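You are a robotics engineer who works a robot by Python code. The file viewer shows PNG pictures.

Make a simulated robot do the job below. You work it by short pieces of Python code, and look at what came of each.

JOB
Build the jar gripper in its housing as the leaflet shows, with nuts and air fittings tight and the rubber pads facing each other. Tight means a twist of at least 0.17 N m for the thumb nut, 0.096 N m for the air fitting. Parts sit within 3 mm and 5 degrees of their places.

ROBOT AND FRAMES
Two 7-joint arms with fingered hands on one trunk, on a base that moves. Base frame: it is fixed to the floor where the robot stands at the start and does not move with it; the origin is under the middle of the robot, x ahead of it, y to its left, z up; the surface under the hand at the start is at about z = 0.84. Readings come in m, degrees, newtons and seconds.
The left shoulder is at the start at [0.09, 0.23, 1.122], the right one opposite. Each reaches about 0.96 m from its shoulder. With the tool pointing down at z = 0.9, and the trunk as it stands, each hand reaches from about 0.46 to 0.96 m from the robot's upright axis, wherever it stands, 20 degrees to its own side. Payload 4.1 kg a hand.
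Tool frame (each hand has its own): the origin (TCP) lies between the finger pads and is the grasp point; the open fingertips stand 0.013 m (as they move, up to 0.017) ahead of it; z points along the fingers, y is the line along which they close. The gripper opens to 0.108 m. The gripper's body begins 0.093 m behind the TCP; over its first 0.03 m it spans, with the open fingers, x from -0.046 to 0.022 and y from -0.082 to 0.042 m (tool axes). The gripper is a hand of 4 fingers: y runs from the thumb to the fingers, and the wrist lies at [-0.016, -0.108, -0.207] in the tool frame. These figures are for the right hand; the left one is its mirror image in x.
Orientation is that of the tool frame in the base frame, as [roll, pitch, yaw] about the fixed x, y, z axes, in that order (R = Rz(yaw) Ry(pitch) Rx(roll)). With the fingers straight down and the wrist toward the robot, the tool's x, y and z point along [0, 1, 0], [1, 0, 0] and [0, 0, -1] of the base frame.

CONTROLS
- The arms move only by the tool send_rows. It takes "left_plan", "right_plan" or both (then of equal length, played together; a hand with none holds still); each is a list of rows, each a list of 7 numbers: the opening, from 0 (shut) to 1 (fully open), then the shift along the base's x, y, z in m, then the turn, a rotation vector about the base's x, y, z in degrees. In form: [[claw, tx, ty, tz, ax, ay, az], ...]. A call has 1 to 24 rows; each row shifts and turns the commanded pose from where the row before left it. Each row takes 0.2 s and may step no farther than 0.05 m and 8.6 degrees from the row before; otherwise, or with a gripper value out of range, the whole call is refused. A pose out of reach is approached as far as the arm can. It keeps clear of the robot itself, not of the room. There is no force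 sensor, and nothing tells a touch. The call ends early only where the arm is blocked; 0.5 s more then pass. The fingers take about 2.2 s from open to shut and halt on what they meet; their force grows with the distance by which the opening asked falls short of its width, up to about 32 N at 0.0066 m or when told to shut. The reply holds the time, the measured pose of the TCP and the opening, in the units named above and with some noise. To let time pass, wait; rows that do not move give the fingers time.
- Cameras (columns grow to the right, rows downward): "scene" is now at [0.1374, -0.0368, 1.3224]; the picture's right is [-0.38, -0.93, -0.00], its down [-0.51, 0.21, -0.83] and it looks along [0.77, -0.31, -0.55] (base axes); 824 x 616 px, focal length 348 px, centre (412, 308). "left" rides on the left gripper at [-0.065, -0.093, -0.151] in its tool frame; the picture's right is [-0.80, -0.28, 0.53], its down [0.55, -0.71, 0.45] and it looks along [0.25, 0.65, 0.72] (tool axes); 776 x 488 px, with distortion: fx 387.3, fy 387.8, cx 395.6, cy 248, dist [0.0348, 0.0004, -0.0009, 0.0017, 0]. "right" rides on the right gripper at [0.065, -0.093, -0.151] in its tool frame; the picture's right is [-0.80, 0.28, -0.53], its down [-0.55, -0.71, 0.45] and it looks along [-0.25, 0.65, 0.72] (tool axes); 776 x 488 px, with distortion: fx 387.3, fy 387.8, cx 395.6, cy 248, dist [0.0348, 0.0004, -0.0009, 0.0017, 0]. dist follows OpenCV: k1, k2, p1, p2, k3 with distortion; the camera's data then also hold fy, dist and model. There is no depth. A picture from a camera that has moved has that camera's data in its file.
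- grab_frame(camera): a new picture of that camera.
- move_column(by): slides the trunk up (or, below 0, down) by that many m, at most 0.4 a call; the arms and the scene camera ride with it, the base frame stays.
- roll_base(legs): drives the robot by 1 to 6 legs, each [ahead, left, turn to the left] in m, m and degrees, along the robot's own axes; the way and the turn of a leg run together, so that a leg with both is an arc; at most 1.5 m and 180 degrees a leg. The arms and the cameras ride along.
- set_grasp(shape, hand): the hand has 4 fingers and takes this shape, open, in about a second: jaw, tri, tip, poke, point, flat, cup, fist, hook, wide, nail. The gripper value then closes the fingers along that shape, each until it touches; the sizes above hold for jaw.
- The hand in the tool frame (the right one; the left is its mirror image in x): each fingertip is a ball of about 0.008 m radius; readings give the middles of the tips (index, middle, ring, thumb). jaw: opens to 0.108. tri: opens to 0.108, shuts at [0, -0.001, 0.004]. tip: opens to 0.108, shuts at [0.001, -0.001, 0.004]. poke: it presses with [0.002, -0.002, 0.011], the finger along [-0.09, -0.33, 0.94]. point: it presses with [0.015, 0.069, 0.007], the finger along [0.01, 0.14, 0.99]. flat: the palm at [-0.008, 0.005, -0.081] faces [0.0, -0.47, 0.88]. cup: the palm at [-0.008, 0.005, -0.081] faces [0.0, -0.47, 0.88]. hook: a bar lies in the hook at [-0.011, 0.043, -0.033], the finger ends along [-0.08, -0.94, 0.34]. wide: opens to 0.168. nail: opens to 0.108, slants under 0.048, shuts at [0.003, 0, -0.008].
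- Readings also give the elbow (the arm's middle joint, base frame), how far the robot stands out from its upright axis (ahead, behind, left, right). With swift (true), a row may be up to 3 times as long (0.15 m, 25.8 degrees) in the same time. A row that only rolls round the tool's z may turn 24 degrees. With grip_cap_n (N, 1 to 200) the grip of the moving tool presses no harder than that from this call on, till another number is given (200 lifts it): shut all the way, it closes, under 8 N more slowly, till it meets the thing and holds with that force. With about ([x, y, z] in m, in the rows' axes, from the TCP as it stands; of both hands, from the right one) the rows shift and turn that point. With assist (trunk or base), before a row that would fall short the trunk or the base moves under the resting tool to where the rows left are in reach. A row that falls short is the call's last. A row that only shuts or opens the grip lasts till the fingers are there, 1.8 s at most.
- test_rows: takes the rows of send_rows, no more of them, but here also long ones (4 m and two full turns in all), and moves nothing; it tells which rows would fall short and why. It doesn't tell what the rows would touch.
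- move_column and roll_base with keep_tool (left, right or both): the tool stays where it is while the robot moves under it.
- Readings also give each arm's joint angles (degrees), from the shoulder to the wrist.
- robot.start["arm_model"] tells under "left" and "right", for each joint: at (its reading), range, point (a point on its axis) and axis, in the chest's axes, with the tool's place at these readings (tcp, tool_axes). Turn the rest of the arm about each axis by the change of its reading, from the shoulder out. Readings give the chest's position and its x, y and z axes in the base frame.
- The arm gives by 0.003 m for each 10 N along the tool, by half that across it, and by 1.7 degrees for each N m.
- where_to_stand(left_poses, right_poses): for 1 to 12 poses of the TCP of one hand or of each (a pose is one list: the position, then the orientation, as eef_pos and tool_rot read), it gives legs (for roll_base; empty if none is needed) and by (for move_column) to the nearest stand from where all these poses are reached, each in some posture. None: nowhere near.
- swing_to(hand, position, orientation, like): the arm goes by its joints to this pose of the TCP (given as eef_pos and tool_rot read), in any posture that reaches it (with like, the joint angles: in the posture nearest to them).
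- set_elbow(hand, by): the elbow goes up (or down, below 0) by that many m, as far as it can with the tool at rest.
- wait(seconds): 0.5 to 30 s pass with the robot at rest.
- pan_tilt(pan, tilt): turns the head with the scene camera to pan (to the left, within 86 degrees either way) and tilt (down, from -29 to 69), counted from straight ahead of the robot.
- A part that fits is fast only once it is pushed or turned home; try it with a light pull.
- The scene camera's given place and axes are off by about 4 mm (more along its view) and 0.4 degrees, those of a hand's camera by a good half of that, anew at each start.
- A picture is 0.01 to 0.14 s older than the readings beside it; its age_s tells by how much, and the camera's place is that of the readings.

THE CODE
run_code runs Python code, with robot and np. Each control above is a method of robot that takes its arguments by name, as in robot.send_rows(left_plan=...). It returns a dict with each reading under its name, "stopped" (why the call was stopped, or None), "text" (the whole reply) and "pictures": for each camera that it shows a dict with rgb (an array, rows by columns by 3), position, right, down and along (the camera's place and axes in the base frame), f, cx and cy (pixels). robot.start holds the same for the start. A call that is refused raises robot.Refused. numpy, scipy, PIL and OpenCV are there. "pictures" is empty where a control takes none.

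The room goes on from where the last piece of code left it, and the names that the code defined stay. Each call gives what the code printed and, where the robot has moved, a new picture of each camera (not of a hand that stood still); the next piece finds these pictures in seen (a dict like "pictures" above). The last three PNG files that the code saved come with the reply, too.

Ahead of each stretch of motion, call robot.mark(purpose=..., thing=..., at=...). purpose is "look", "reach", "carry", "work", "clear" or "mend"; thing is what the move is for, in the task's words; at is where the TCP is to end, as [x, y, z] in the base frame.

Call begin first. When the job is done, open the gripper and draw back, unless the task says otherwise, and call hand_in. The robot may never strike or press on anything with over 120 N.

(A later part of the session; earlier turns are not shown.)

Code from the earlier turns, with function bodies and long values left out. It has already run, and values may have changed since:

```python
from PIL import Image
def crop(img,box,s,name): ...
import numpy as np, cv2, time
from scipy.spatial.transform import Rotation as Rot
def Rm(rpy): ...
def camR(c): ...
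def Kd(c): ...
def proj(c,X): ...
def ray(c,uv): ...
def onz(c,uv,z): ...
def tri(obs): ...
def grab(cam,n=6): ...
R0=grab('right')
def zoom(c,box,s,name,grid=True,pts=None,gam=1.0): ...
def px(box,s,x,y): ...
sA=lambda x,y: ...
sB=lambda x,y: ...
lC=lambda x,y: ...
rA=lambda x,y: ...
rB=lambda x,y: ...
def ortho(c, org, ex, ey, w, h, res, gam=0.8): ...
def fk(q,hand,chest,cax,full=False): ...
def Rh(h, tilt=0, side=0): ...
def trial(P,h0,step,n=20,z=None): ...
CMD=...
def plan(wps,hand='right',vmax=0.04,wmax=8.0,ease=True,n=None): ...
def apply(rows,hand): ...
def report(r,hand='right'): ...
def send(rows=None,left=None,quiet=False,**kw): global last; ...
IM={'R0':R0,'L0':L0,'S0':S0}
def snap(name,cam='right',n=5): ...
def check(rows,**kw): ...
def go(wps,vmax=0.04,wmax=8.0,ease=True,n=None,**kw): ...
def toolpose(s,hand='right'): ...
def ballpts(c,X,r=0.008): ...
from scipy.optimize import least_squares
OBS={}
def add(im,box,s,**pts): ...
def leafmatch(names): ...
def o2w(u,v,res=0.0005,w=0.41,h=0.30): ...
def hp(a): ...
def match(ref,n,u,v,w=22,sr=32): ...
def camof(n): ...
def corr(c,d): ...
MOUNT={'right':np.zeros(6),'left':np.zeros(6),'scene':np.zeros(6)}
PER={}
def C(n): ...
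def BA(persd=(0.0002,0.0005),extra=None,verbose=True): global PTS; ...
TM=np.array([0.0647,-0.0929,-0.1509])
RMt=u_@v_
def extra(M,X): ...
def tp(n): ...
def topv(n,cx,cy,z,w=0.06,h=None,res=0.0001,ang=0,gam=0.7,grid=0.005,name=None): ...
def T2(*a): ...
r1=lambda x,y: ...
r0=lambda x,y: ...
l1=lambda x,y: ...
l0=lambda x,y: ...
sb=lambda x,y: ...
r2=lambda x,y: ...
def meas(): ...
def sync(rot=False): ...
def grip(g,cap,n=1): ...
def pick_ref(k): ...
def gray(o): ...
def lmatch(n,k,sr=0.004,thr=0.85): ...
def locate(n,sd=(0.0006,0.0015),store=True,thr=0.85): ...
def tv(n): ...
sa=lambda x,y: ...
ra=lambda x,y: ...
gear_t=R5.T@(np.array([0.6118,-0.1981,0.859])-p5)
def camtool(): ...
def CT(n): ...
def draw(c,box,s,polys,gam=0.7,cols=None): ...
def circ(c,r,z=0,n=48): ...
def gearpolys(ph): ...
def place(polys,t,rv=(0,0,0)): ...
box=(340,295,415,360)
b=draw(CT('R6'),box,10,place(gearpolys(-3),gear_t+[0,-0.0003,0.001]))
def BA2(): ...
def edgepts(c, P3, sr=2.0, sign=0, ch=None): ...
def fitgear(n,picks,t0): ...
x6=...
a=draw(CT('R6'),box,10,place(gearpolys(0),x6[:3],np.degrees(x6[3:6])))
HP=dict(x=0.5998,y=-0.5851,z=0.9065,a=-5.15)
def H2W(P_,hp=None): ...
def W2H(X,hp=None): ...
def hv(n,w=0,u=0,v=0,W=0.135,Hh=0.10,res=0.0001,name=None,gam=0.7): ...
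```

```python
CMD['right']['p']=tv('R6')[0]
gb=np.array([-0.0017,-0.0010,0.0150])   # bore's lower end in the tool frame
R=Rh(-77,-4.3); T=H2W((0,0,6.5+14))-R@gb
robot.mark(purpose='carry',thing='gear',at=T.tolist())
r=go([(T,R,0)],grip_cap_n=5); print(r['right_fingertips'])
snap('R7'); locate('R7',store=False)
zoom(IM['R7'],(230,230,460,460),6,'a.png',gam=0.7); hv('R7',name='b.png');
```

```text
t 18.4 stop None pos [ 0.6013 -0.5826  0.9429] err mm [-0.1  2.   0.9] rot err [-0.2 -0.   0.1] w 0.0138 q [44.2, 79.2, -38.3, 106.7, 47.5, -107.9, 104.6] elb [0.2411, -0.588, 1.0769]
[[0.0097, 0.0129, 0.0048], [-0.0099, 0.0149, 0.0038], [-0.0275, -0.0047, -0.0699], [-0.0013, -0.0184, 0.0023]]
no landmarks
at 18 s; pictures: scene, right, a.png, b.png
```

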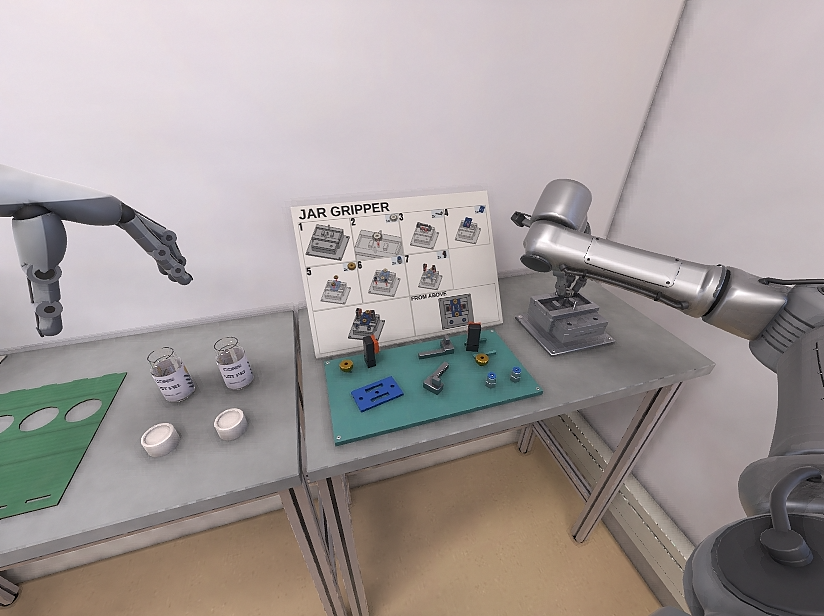

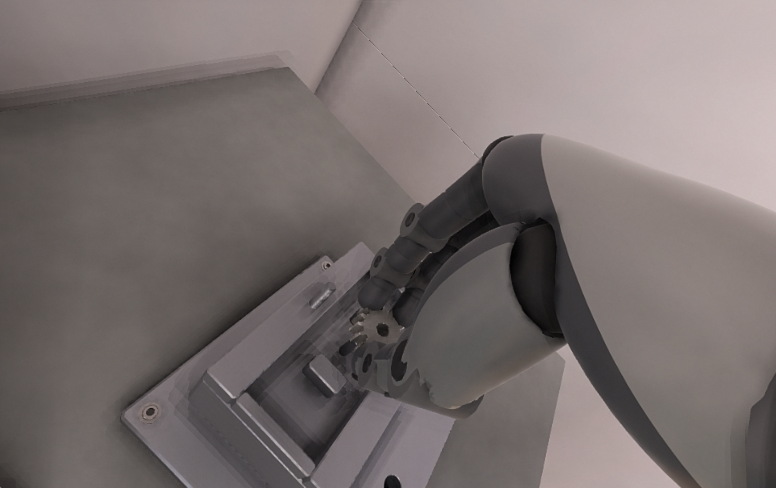

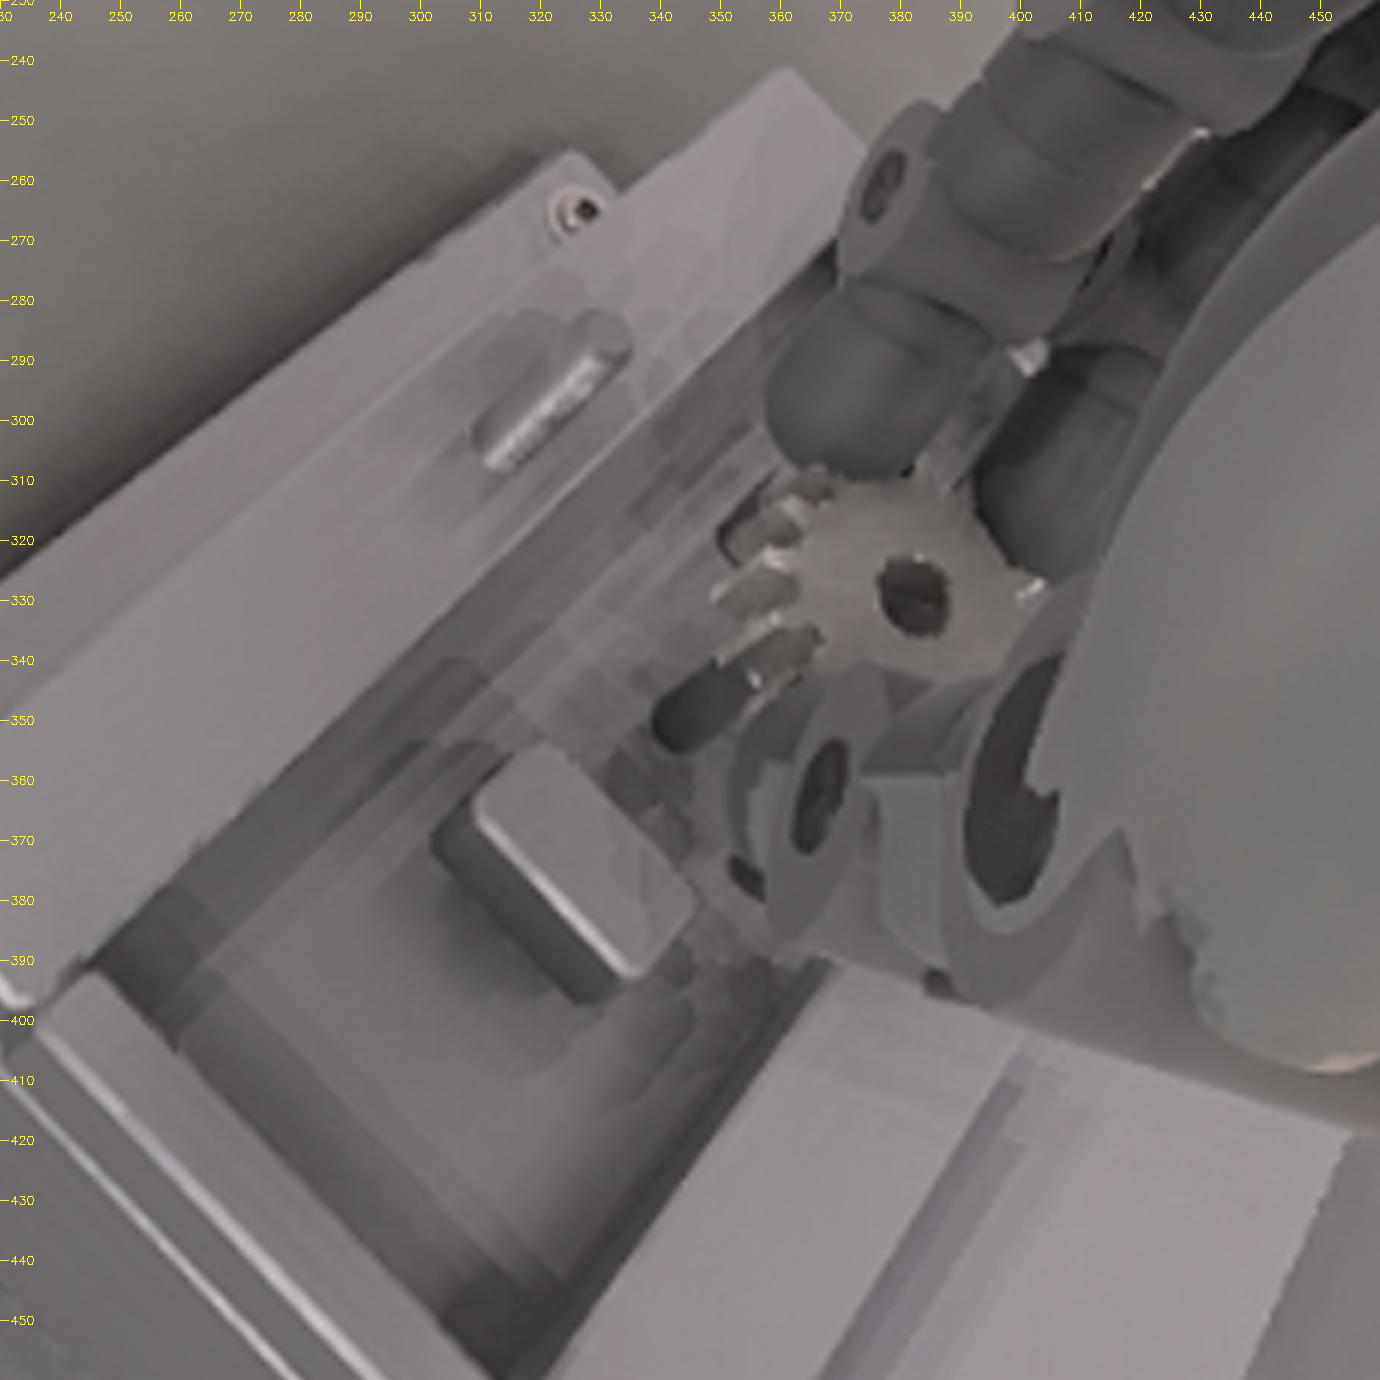

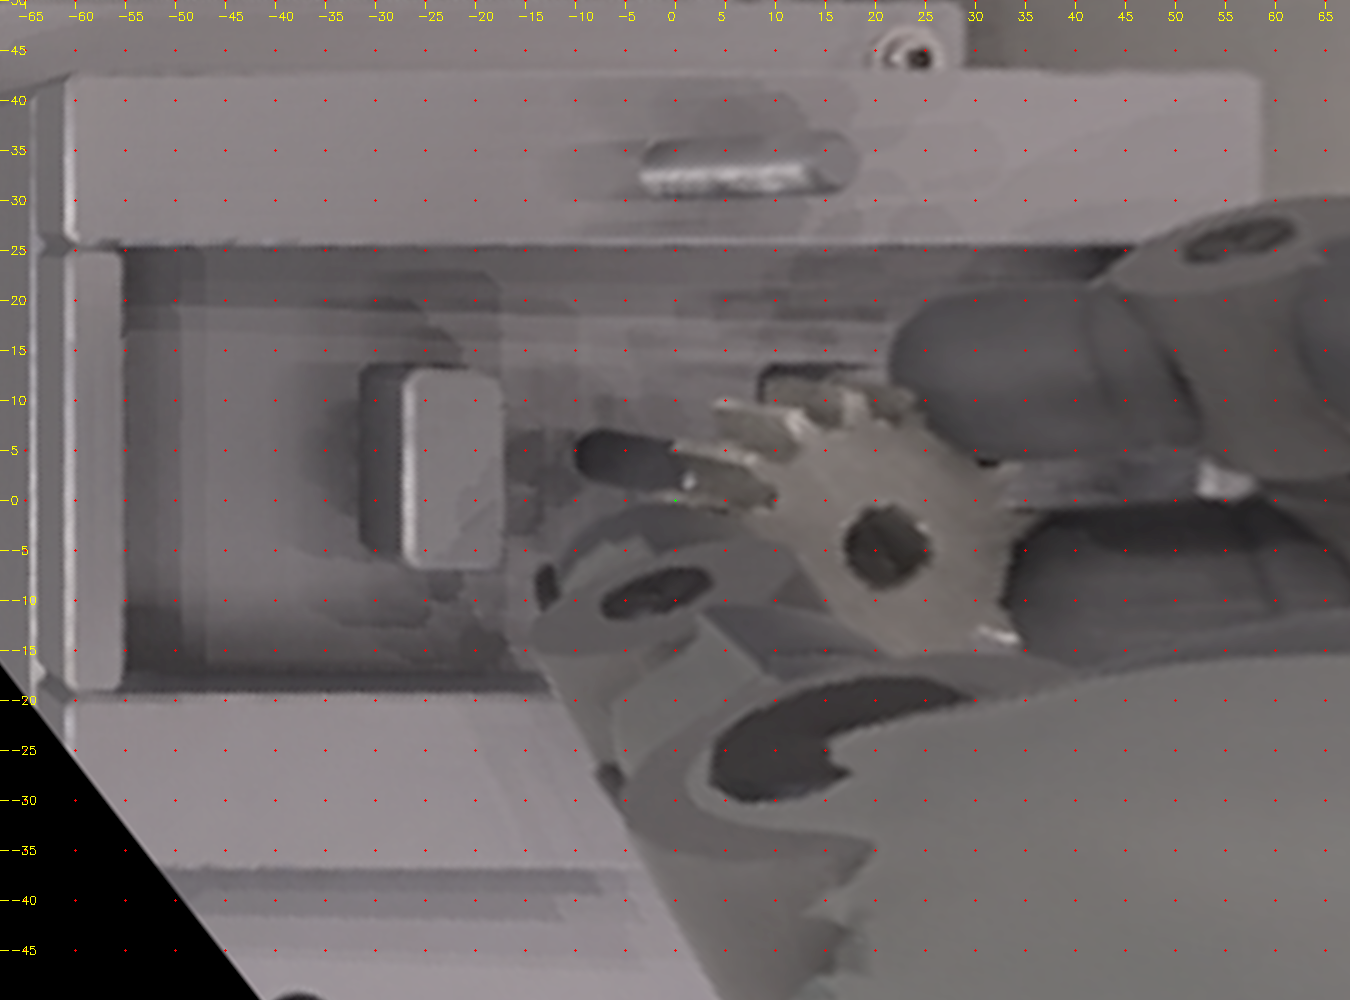

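```python
def seg(a,b,step=1.5):
    a=np.array(a,float);b=np.array(b,float);n=max(3,int(np.linalg.norm(b-a)/step)); return a+np.linspace(0,1,n)[:,None]*(b-a)
cz=-0.6
HE={}
for s,nm in((1,'F'),(-1,'N')):
    for t,tn in((1,'L'),(-1,'R')):
        HE['out'+nm+tn]=seg((40*s,26*t,cz),(40*s,57*t,cz)); HE['outm'+nm+tn]=seg((40*s,2*t,cz),(40*s,24*t,cz))
        HE['in'+nm+tn]=seg((22.55*s,26*t,cz),(22.55*s,52*t,cz)); HE['inm'+nm+tn]=seg((22.55*s,2*t,cz),(22.55*s,24*t,cz))
        HE['end'+nm+tn]=seg((24.5*s,60*t,cz),(38*s,60*t,cz))
        HE['stopu'+nm+tn]=seg((10*s,18*t,cz),(10*s,24*t,cz),1)
for t,tn in((1,'L'),(-1,'R')):
    HE['ewi'+tn]=seg((-20,54*t,cz),(20,54*t,cz)); HE['ewo'+tn]=seg((-20,60*t,cz),(20,60*t,cz))
    HE['stopo'+tn]=seg((-8,26*t,cz),(8,26*t,cz),1); HE['stopi'+tn]=seg((-8,16*t,cz),(8,16*t,cz),1)
    HE['port'+tn]=circ((-61.95,32.3*t),4.9,-9.35,24)
HANDPOLY=np.array([(776,205),(545,128),(490,130),(400,200),(352,285),(340,330),(340,400),(365,405),(470,440),(570,350),(700,490),(776,490)],np.float32)
def inhand(q,poly=None): return np.array([cv2.pointPolygonTest(HANDPOLY if poly is None else poly,(float(a),float(b)),False)>=0 for a,b in q])
def hloc(n,init=None,skip=(),srs=(7,4,2.2,1.5,1.2),sd=(0.002,0.0015),show=None,poly=None,E=None,quiet=False):
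    PER.pop(n,None); base=C(n); d=np.zeros(6)
    if init is not None: d[:3]=camR(base).T@(H2W(init)-H2W((0,0,0)))
    E=E or HE
    for sr in srs:
        c=corr(base,d); X=[];Q=[];N=[];Wt=[]
        for k,P_ in E.items():
            if any(k.startswith(s) for s in skip): continue
            W=H2W(P_); q0=proj(c,W); q,nr,g=edgepts(c,W,sr)
            ok=(q0[:,0]>4)&(q0[:,0]<771)&(q0[:,1]>4)&(q0[:,1]<483)&~inhand(q0,poly)&(g>2.0)&(np.linalg.norm(q-q0,axis=1)<sr-0.05)
            X.append(W[ok]);Q.append(q[ok]);N.append(nr[ok]);Wt.append(np.minimum(g[ok]/6,1))
        X,Q,N,Wt=map(np.concatenate,(X,Q,N,Wt))
        s=least_squares(lambda d:np.r_[((proj(corr(base,d),X)-Q)*N).sum(1)*Wt/max(0.4,sr/4)*0.5,d/np.repeat(sd,3)],d,loss='cauchy',f_scale=0.6,x_scale=1e-3) if False else None
        for it in range(6):
            e=((proj(corr(base,d),X)-Q)*N).sum(1); w=Wt/np.sqrt(1+(e/max(0.35,sr/4))**2)
            d=least_squares(lambda d:np.r_[((proj(corr(base,d),X)-Q)*N).sum(1)*w/1.0,d/np.repeat(sd,3)],d,x_scale=1e-3).x
    PER[n]=d; e=((proj(corr(base,d),X)-Q)*N).sum(1)
    if not quiet: print(n,'pts',len(e),'med',np.median(np.abs(e)).round(2),'tcp(H)',W2H(tv(n)[0]).round(2),'vis-raw',((tv(n)[0]-tp(n)[0])*1e3).round(2),'vis-eef',((tv(n)[0]-IM[n]['state']['right_eef_pos'])*1e3).round(2),'rot',np.degrees(d[3:]).round(2))
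    if show:
        o=draw(C(n),(100,200,500,488),4,[H2W(P_) for k,P_ in E.items() if not any(k.startswith(s) for s in skip)]); Image.fromarray(o).save(show)
print(W2H(tv('R6')[0])); hloc('R6',show='b.png'); hloc('R7',init=(-3.2,-1,0),show='a.png')
box=(340,295,415,360)
Image.fromarray(np.hstack([draw(CT('R7'),box,10,place(gearpolys(0),x6[:3],np.degrees(x6[3:6])),gam=0.55),zoom(IM['R7'],box,10,None,gam=0.55)])).save('c.png')
```

```text
[-1.4766  0.6445 78.6007]
R6 pts 343 med 0.11 tcp(H) [-1.75  0.62 79.3 ] vis-raw [-0.23 -0.86 -0.5 ] vis-eef [-0.49  0.17 -0.3 ] rot [-0.02  0.02  0.05]
R7 pts 239 med 0.11 tcp(H) [-0.56  2.36 35.57] vis-raw [-3.08 -0.62  0.02] vis-eef [-1.84 -0.1  -0.83] rot [-0.01  0.01 -0.01]
at 18 s; pictures: b.png, a.png, c.png
```

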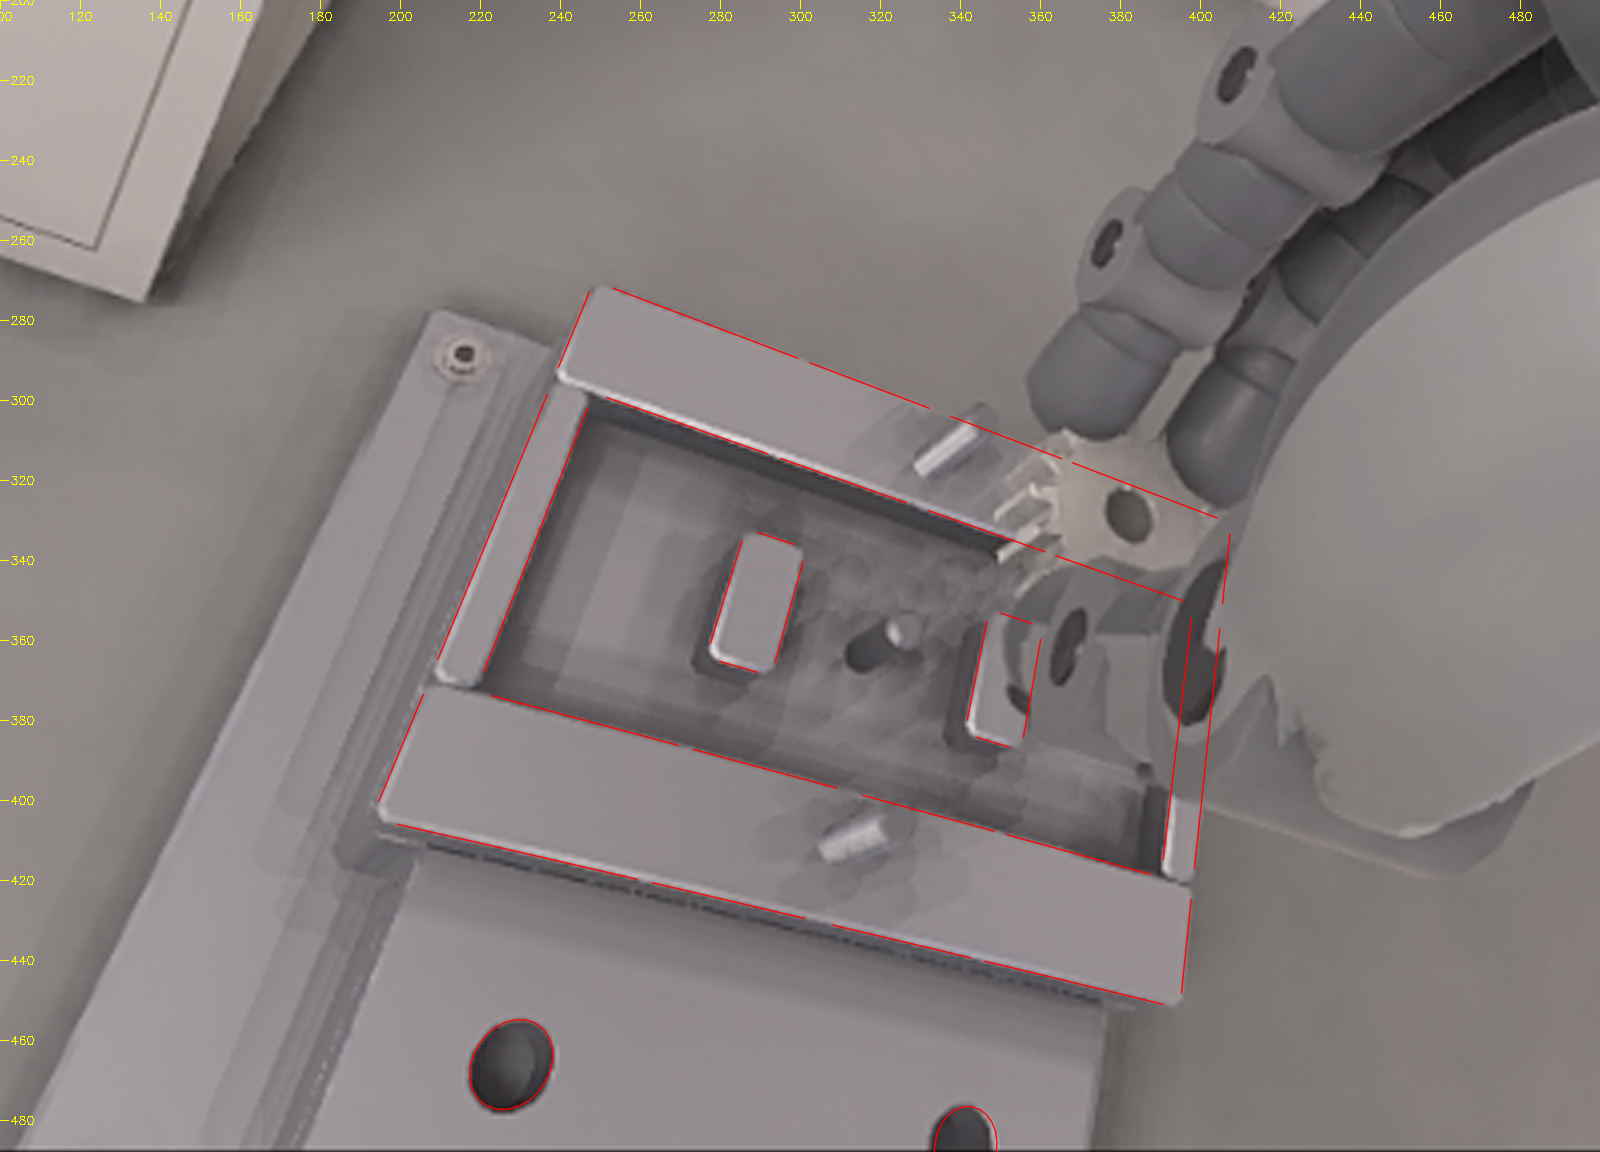

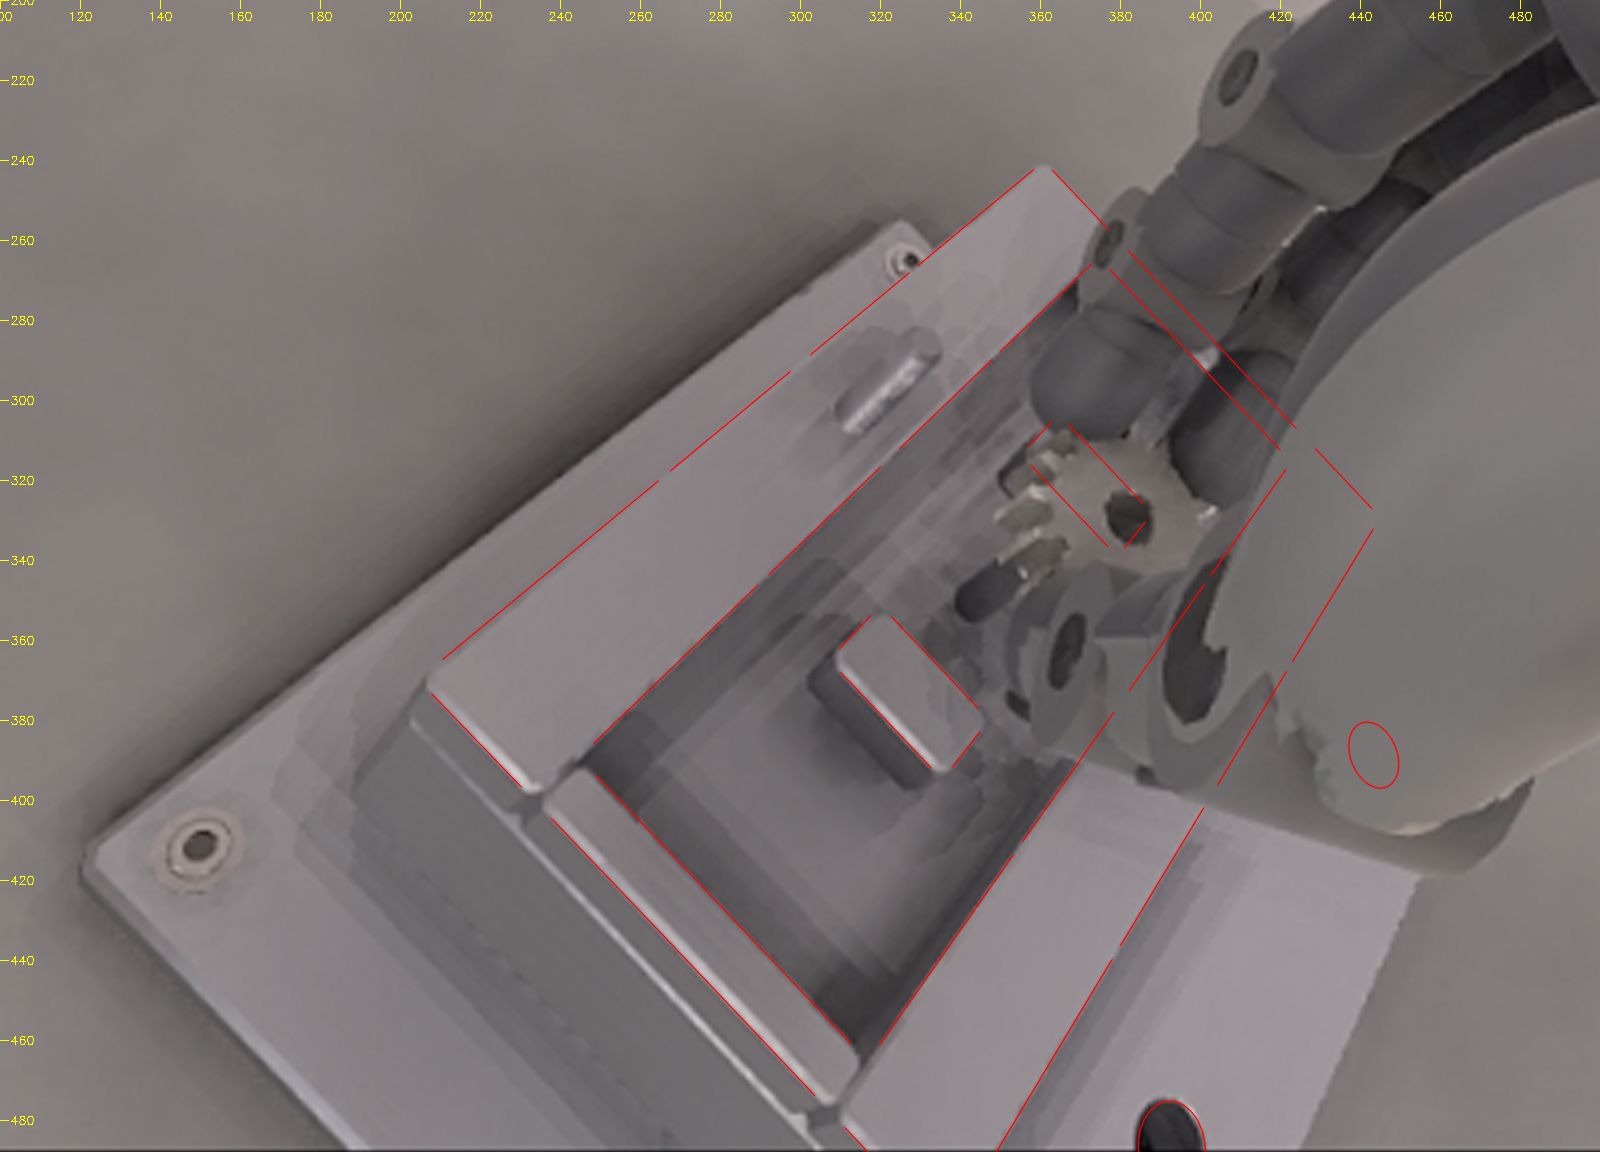

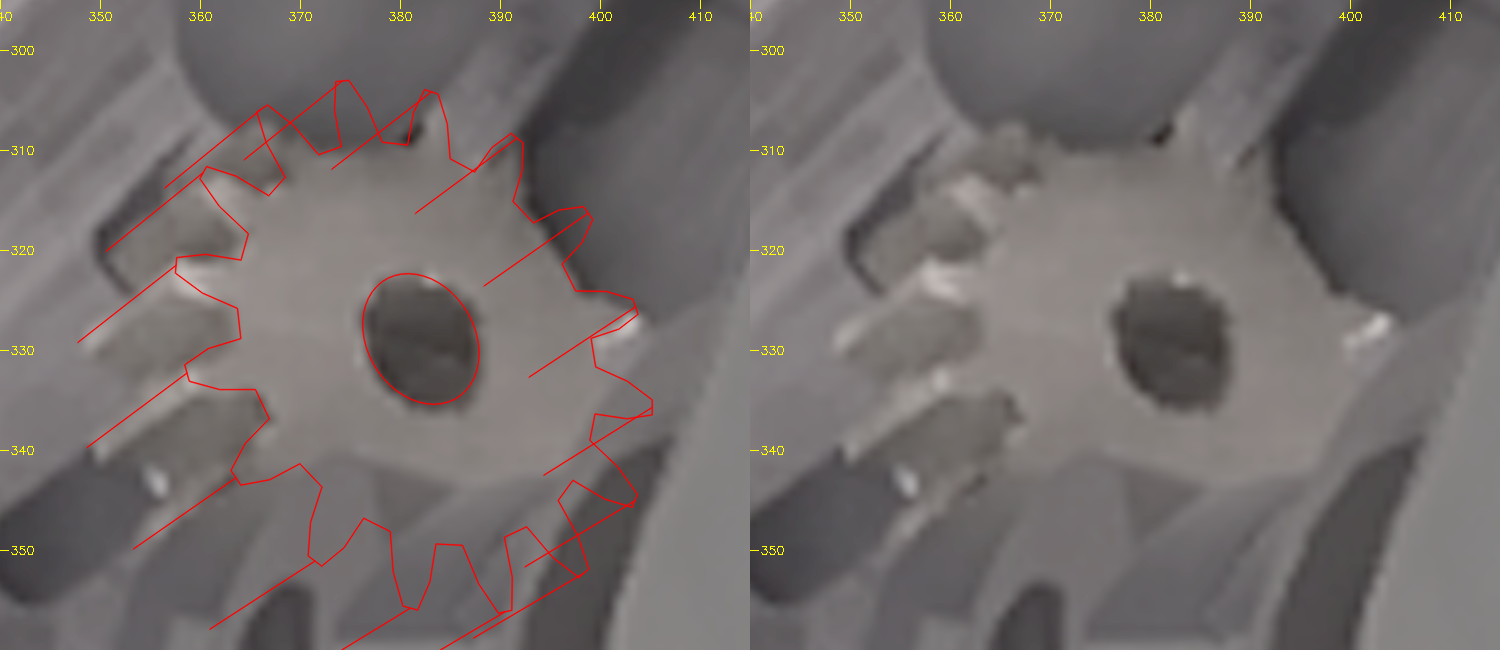

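```python
def hole(n,uv0,zt,r=0.0034,c=None,sign=0,sr=2.0,ch=None,arc=None):
    c=c or CT(n); t=onz(c,uv0,zt)
    for it in range(3):
        P_=circ(t,r,zt,48)[:-1]; E,_,g=edgepts(c,P_,sr if it==0 else 1.2,sign,ch)
        if arc is not None: ang=np.arange(48)*7.5; m=((ang-arc[0])%360)<=((arc[1]-arc[0])%360); E=E[m]
        Y=onz(c,E,zt)
        s=least_squares(lambda x:(np.linalg.norm(Y[:,:2]-x[:2],axis=1)-x[2])*1e4,[t[0],t[1],r],loss='soft_l1',x_scale=1e-3); t=np.r_[s.x[:2],zt]; r=s.x[2]
    return t,r
t,rr_=hole('R7',(382.4,329.4),0.006); print(t,rr_)
gb=t+np.array([0,-0.0006,0.0095])
p,R=tv('R7'); print('bore end in H',W2H(p+R@gb))
CMD['right']['p']=p
d=H2W((0,0,6.5+1.5))-(p+R@gb)
r=go([(p+d*[1,1,0.5],None,0),(p+d,None,0)],n=3)
snap('R8'); hloc('R8',init=W2H(CMD['right']['p'])-W2H(tp('R8')[0]))
t,rr_=hole('R8',(382.4,329.4),0.006); p,R=tv('R8'); print(t,rr_,'bore end in H',W2H(p+R@(t+[0,-0.0006,0.0095])))
Image.fromarray(draw(C('R8'),(320,280,430,380),10,[H2W(circ((0,0),3,z)) for z in(-9.4,6.5)],gam=0.55)).save('a.png')
```

```text
[-0.0019 -0.0004  0.006 ] 0.003345280521445878
bore end in H [-2.2559  1.6155 20.0343]
t 19.3 stop None pos [ 0.6043 -0.5838  0.9311] err mm [2.7 0.7 1.1] rot err [-0.1  0.1  0.1] w 0.0138 q [43.8, 78.5, -38.8, 105.8, 46.7, -107.1, 104.5] elb [0.2405, -0.5889, 1.0691]
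R8 pts 207 med 0.12 tcp(H) [ 2.87  1.32 24.86] vis-raw [-3.13 -0.73  0.53] vis-eef [-1.52 -0.24  0.26] rot [-0.04  0.04  0.02]
[-0.0019 -0.0004  0.006 ] 0.0033619402194726027 bore end in H [1.1222 0.5605 9.3321]
at 19 s; pictures: scene, right, a.png
```

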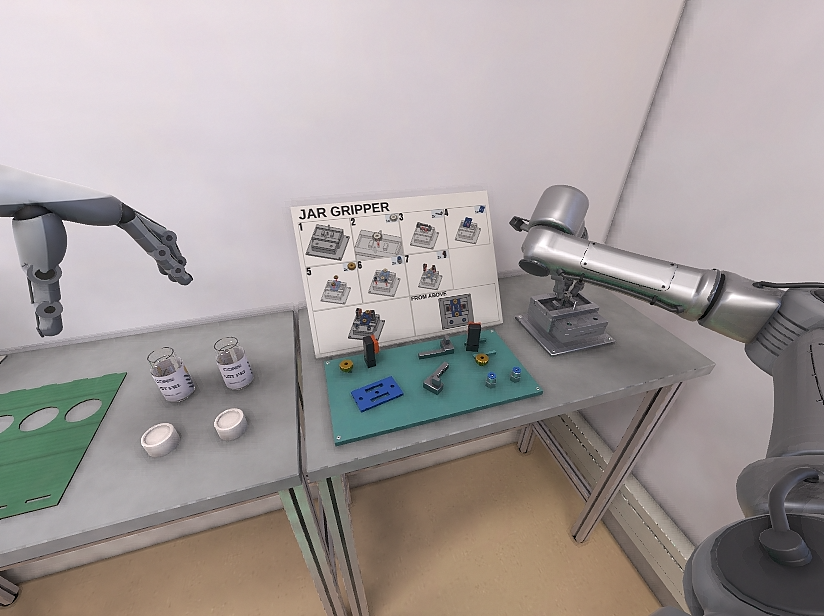

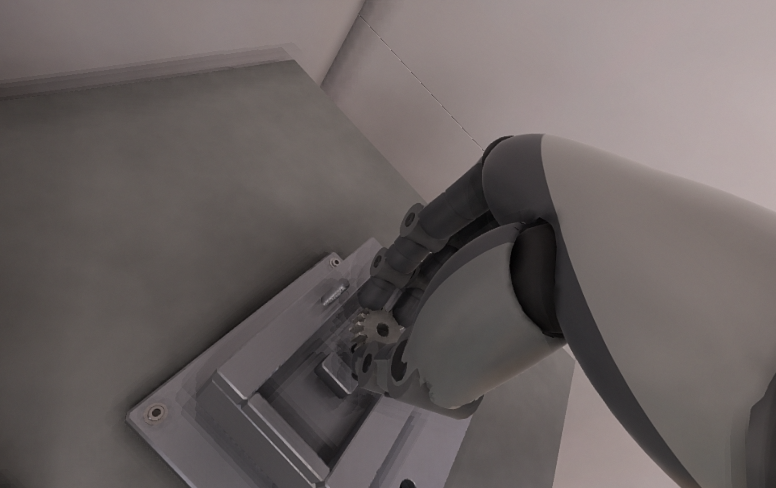

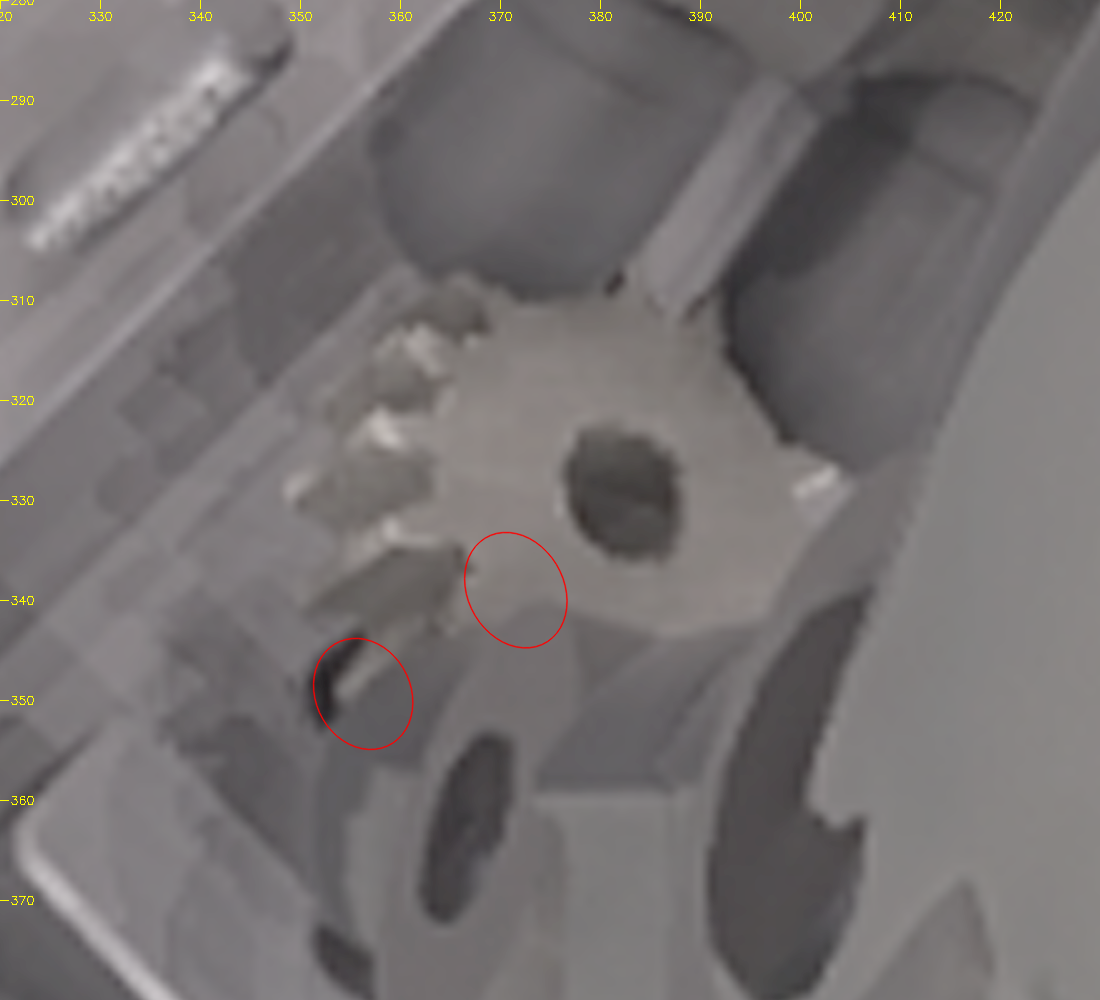

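```python
cnt=[8]
def look(skip=(),show=None,n=4,**kw):
    cnt[0]+=1; nme='R%d'%cnt[0]; snap(nme,n=n)
    hloc(nme,init=W2H(CMD['right']['p'])-W2H(tp(nme)[0]),skip=skip,show=show,**kw); return nme
def hd(d): return H2W(d)-H2W((0,0,0))
def step(dH,n=1,**kw):
    d=hd(dH)/n; return send([[CMD['right']['g'],*d,0,0,0]]*n,**kw)
CMD['right']['p']=p
step((-1.1,-0.56,-2.0))
n=look(); t,rr_=hole(n,(382.4,329.4),0.006); p,R=tv(n); print(t,rr_,'bore end in H',W2H(p+R@(t+[0,-0.0006,0.0095])))
```

```text
t 20.0 stop None pos [ 0.6027 -0.5852  0.9287] err mm [ 1.1 -0.7 -0.7] rot err [-0.1 -0.   0.1] w 0.0138 q [43.2, 78.7, -38.7, 106.1, 46.6, -106.8, 104.7] elb [0.2409, -0.5884, 1.0713]
R9 pts 208 med 0.18 tcp(H) [ 1.29 -0.15 22.34] vis-raw [-1.33 -1.42 -0.14] vis-eef [-1.63 -0.17  0.14] rot [-0.02  0.03  0.04]
[-0.0019 -0.0004  0.006 ] 0.003351578495043235 bore end in H [-0.5055 -0.8819  6.8065]
at 20 s; pictures: scene
```

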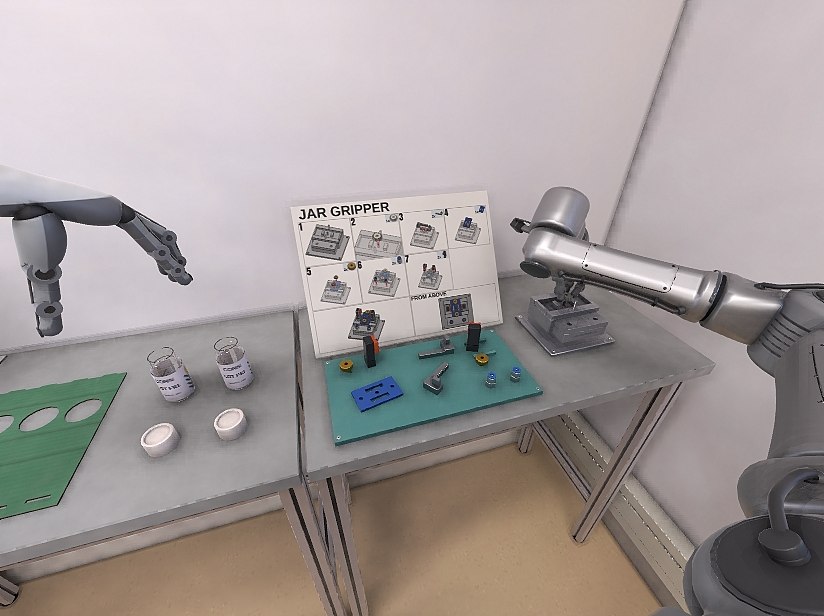

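```python
CMD['right']['p']=p
step((0.35,0.6,-1.0),quiet=True) if False else None
r=send([[0,*hd((0.35,0.6,-0.8)),0,0,0],[0,*hd((0,0,-1.5)),0,0,0],[0,*hd((0,0,-1.5)),0,0,0]])
n=look(); t,rr_=hole(n,(382.4,329.4),0.006); p,R=tv(n); print(t,rr_,'bore end in H',W2H(p+R@(t+[0,-0.0006,0.0095])),r['right_fingertips'])
Image.fromarray(np.hstack([zoom(IM['R9'],box,10,None,gam=0.55),zoom(IM[n],box,10,None,gam=0.55)])).save('a.png')
```

```text
t 21.1 stop None pos [ 0.6027 -0.5851  0.9243] err mm [ 1.2 -0.3 -0.7] rot err [-0.1 -0.   0.1] w 0.0138 q [43.4, 78.9, -39.7, 106.2, 46.7, -106.1, 105.3] elb [0.2389, -0.5877, 1.0734]
R10 pts 207 med 0.13 tcp(H) [ 1.39  0.28 18.82] vis-raw [-2.55 -0.55  0.48] vis-eef [-1.49  0.16  1.02] rot [-0.03  0.02  0.01]
[-0.0019 -0.0004  0.006 ] 0.0034011325497971885 bore end in H [-0.3792 -0.5542  3.293 ] [[0.0097, 0.0129, 0.0048], [-0.0099, 0.0147, 0.0047], [-0.0267, -0.0054, -0.0692], [-0.0013, -0.0184, 0.0023]]
at 21 s; pictures: scene, right, a.png
```

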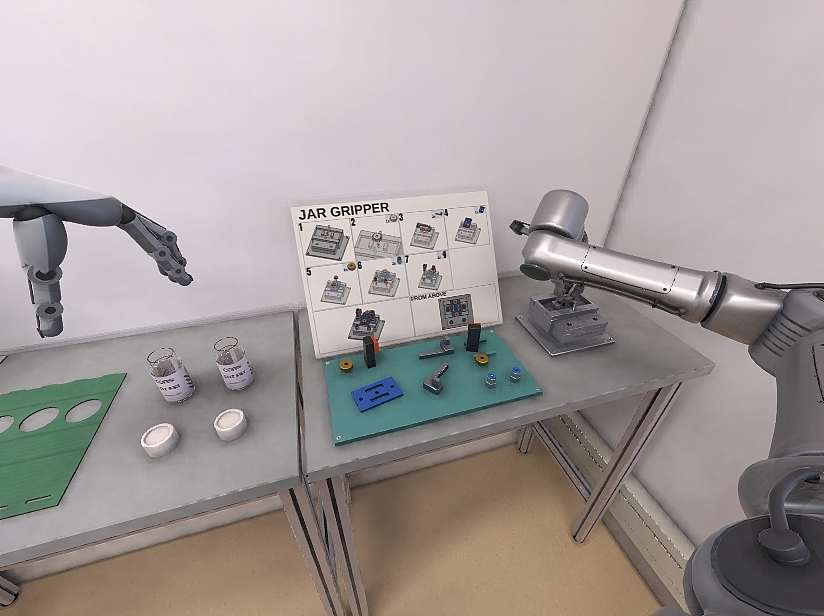

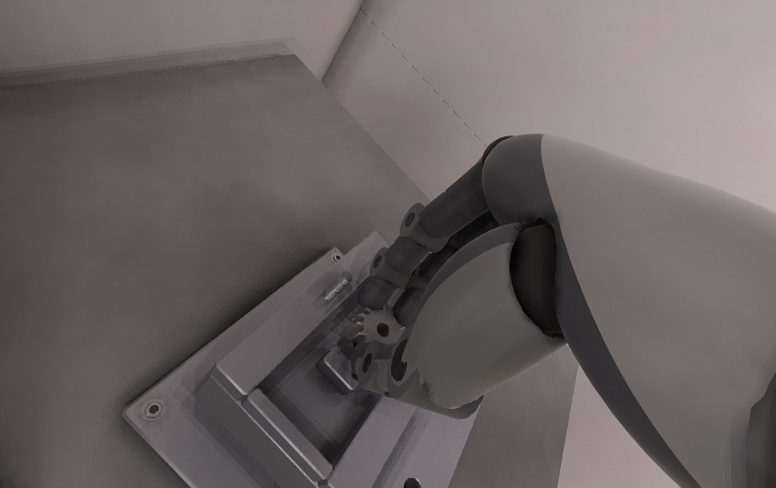

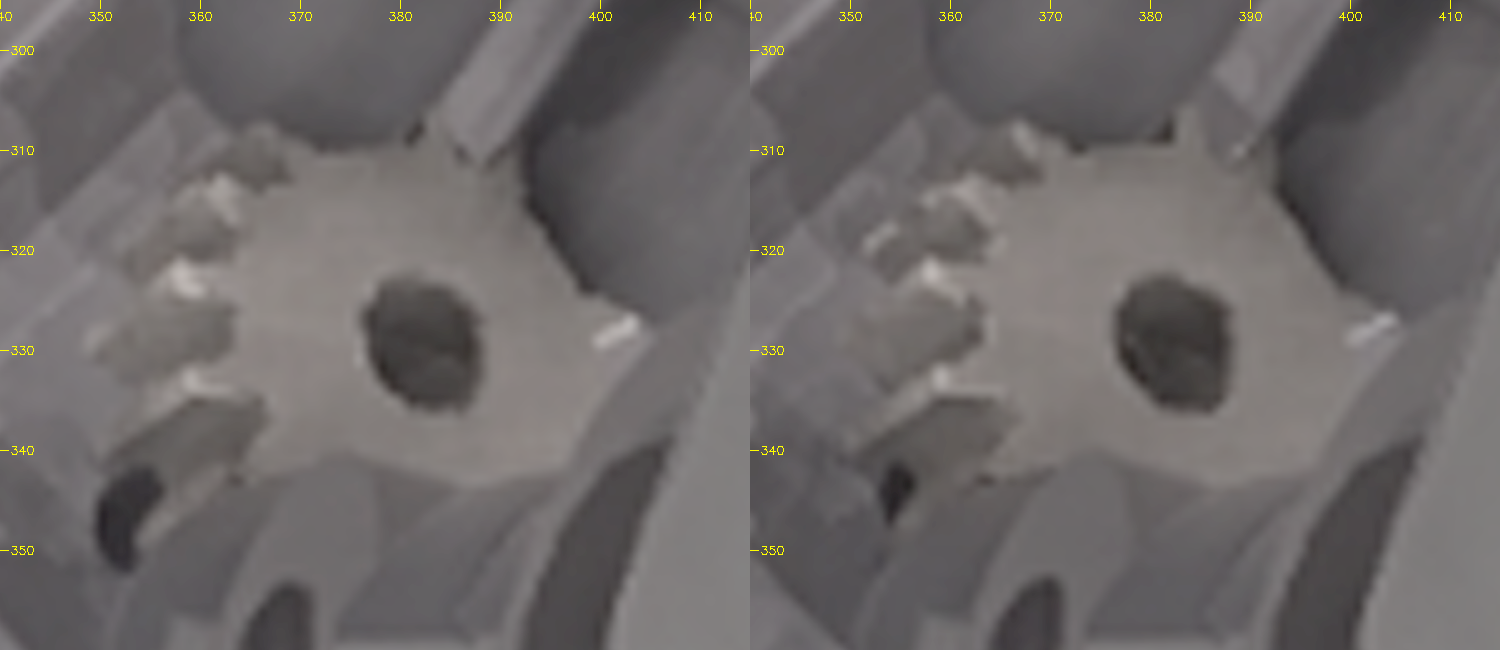

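```python
CMD['right']['p']=p
r=send([[0,*hd((0.1,0.15,-2.2)),0,0,0],[0,*hd((0.1,0.15,-2.2)),0,0,0]],quiet=True)
robot.mark(purpose='clear',thing='gear',at=H2W((0,0,60)).tolist())
r=send([[0.30,0,0,0,0,0,0]]); print(r['right_fingertips'])
r=go([(H2W((0,10,62)),Rh(-85),0.30)],vmax=0.02)
n=look(); hv(n,w=0,name='a.png',W=0.08,Hh=0.06,res=0.00007)
# rack model, rack frame: origin under the tenon, u toward the teeth's side, v along the bar (near rack in the housing's axes)
def boxp(u0,u1,v0,v1,w0,w1):
    T=[[u0,v0,w1],[u1,v0,w1],[u1,v1,w1],[u0,v1,w1],[u0,v0,w1]]; B=[[a,b,w0] for a,b,c in T]
    return [np.array(T,float),np.array(B,float)]+[np.array([t,b],float) for t,b in zip(T[:4],B[:4])]
RACK=boxp(-22.2,9.8,-10,10,0,13)+boxp(-7,7,-4,4,13,27)+boxp(-22.2,-10.5,10,62.5,0,8)
outs=[]
for hrel in (-90,90,0):
    Rt=Rh(hrel); outs.append(draw(CT('R10'),(230,200,460,488),2.5,[((P_-[0,0,26.5])*1e-3)@Rt for P_ in RACK]))
Image.fromarray(np.hstack(outs)).save('b.png')
```

```text
t 23.7 stop None pos [ 0.6033 -0.5847  0.9218] err mm [ 1.9 -0.   0.9] rot err [-0.1  0.1  0.1] w 0.0339 q [43.0, 78.8, -39.8, 106.1, 46.5, -105.8, 105.5] elb [0.2373, -0.5899, 1.0683]
[[0.0095, 0.0234, 0.0036], [-0.0097, 0.024, 0.004], [-0.0271, -0.0077, -0.0593], [-0.0017, -0.0263, 0.003]]
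t 24.8 stop None pos [ 0.6018 -0.5755  0.969 ] err mm [ 1.1 -0.4  0.5] rot err [-0.3 -0.   0.1] w 0.0331 q [54.5, 81.0, -45.9, 103.4, 57.7, -111.2, 111.6] elb [0.257, -0.5807, 1.1124]
R11 pts 318 med 0.1 tcp(H) [-0.69  9.29 61.94] vis-raw [-1.96 -1.01 -0.24] vis-eef [-1.85 -0.29 -0.56] rot [-0.03  0.03  0.02]
at 25 s; pictures: scene, right, a.png, b.png
```

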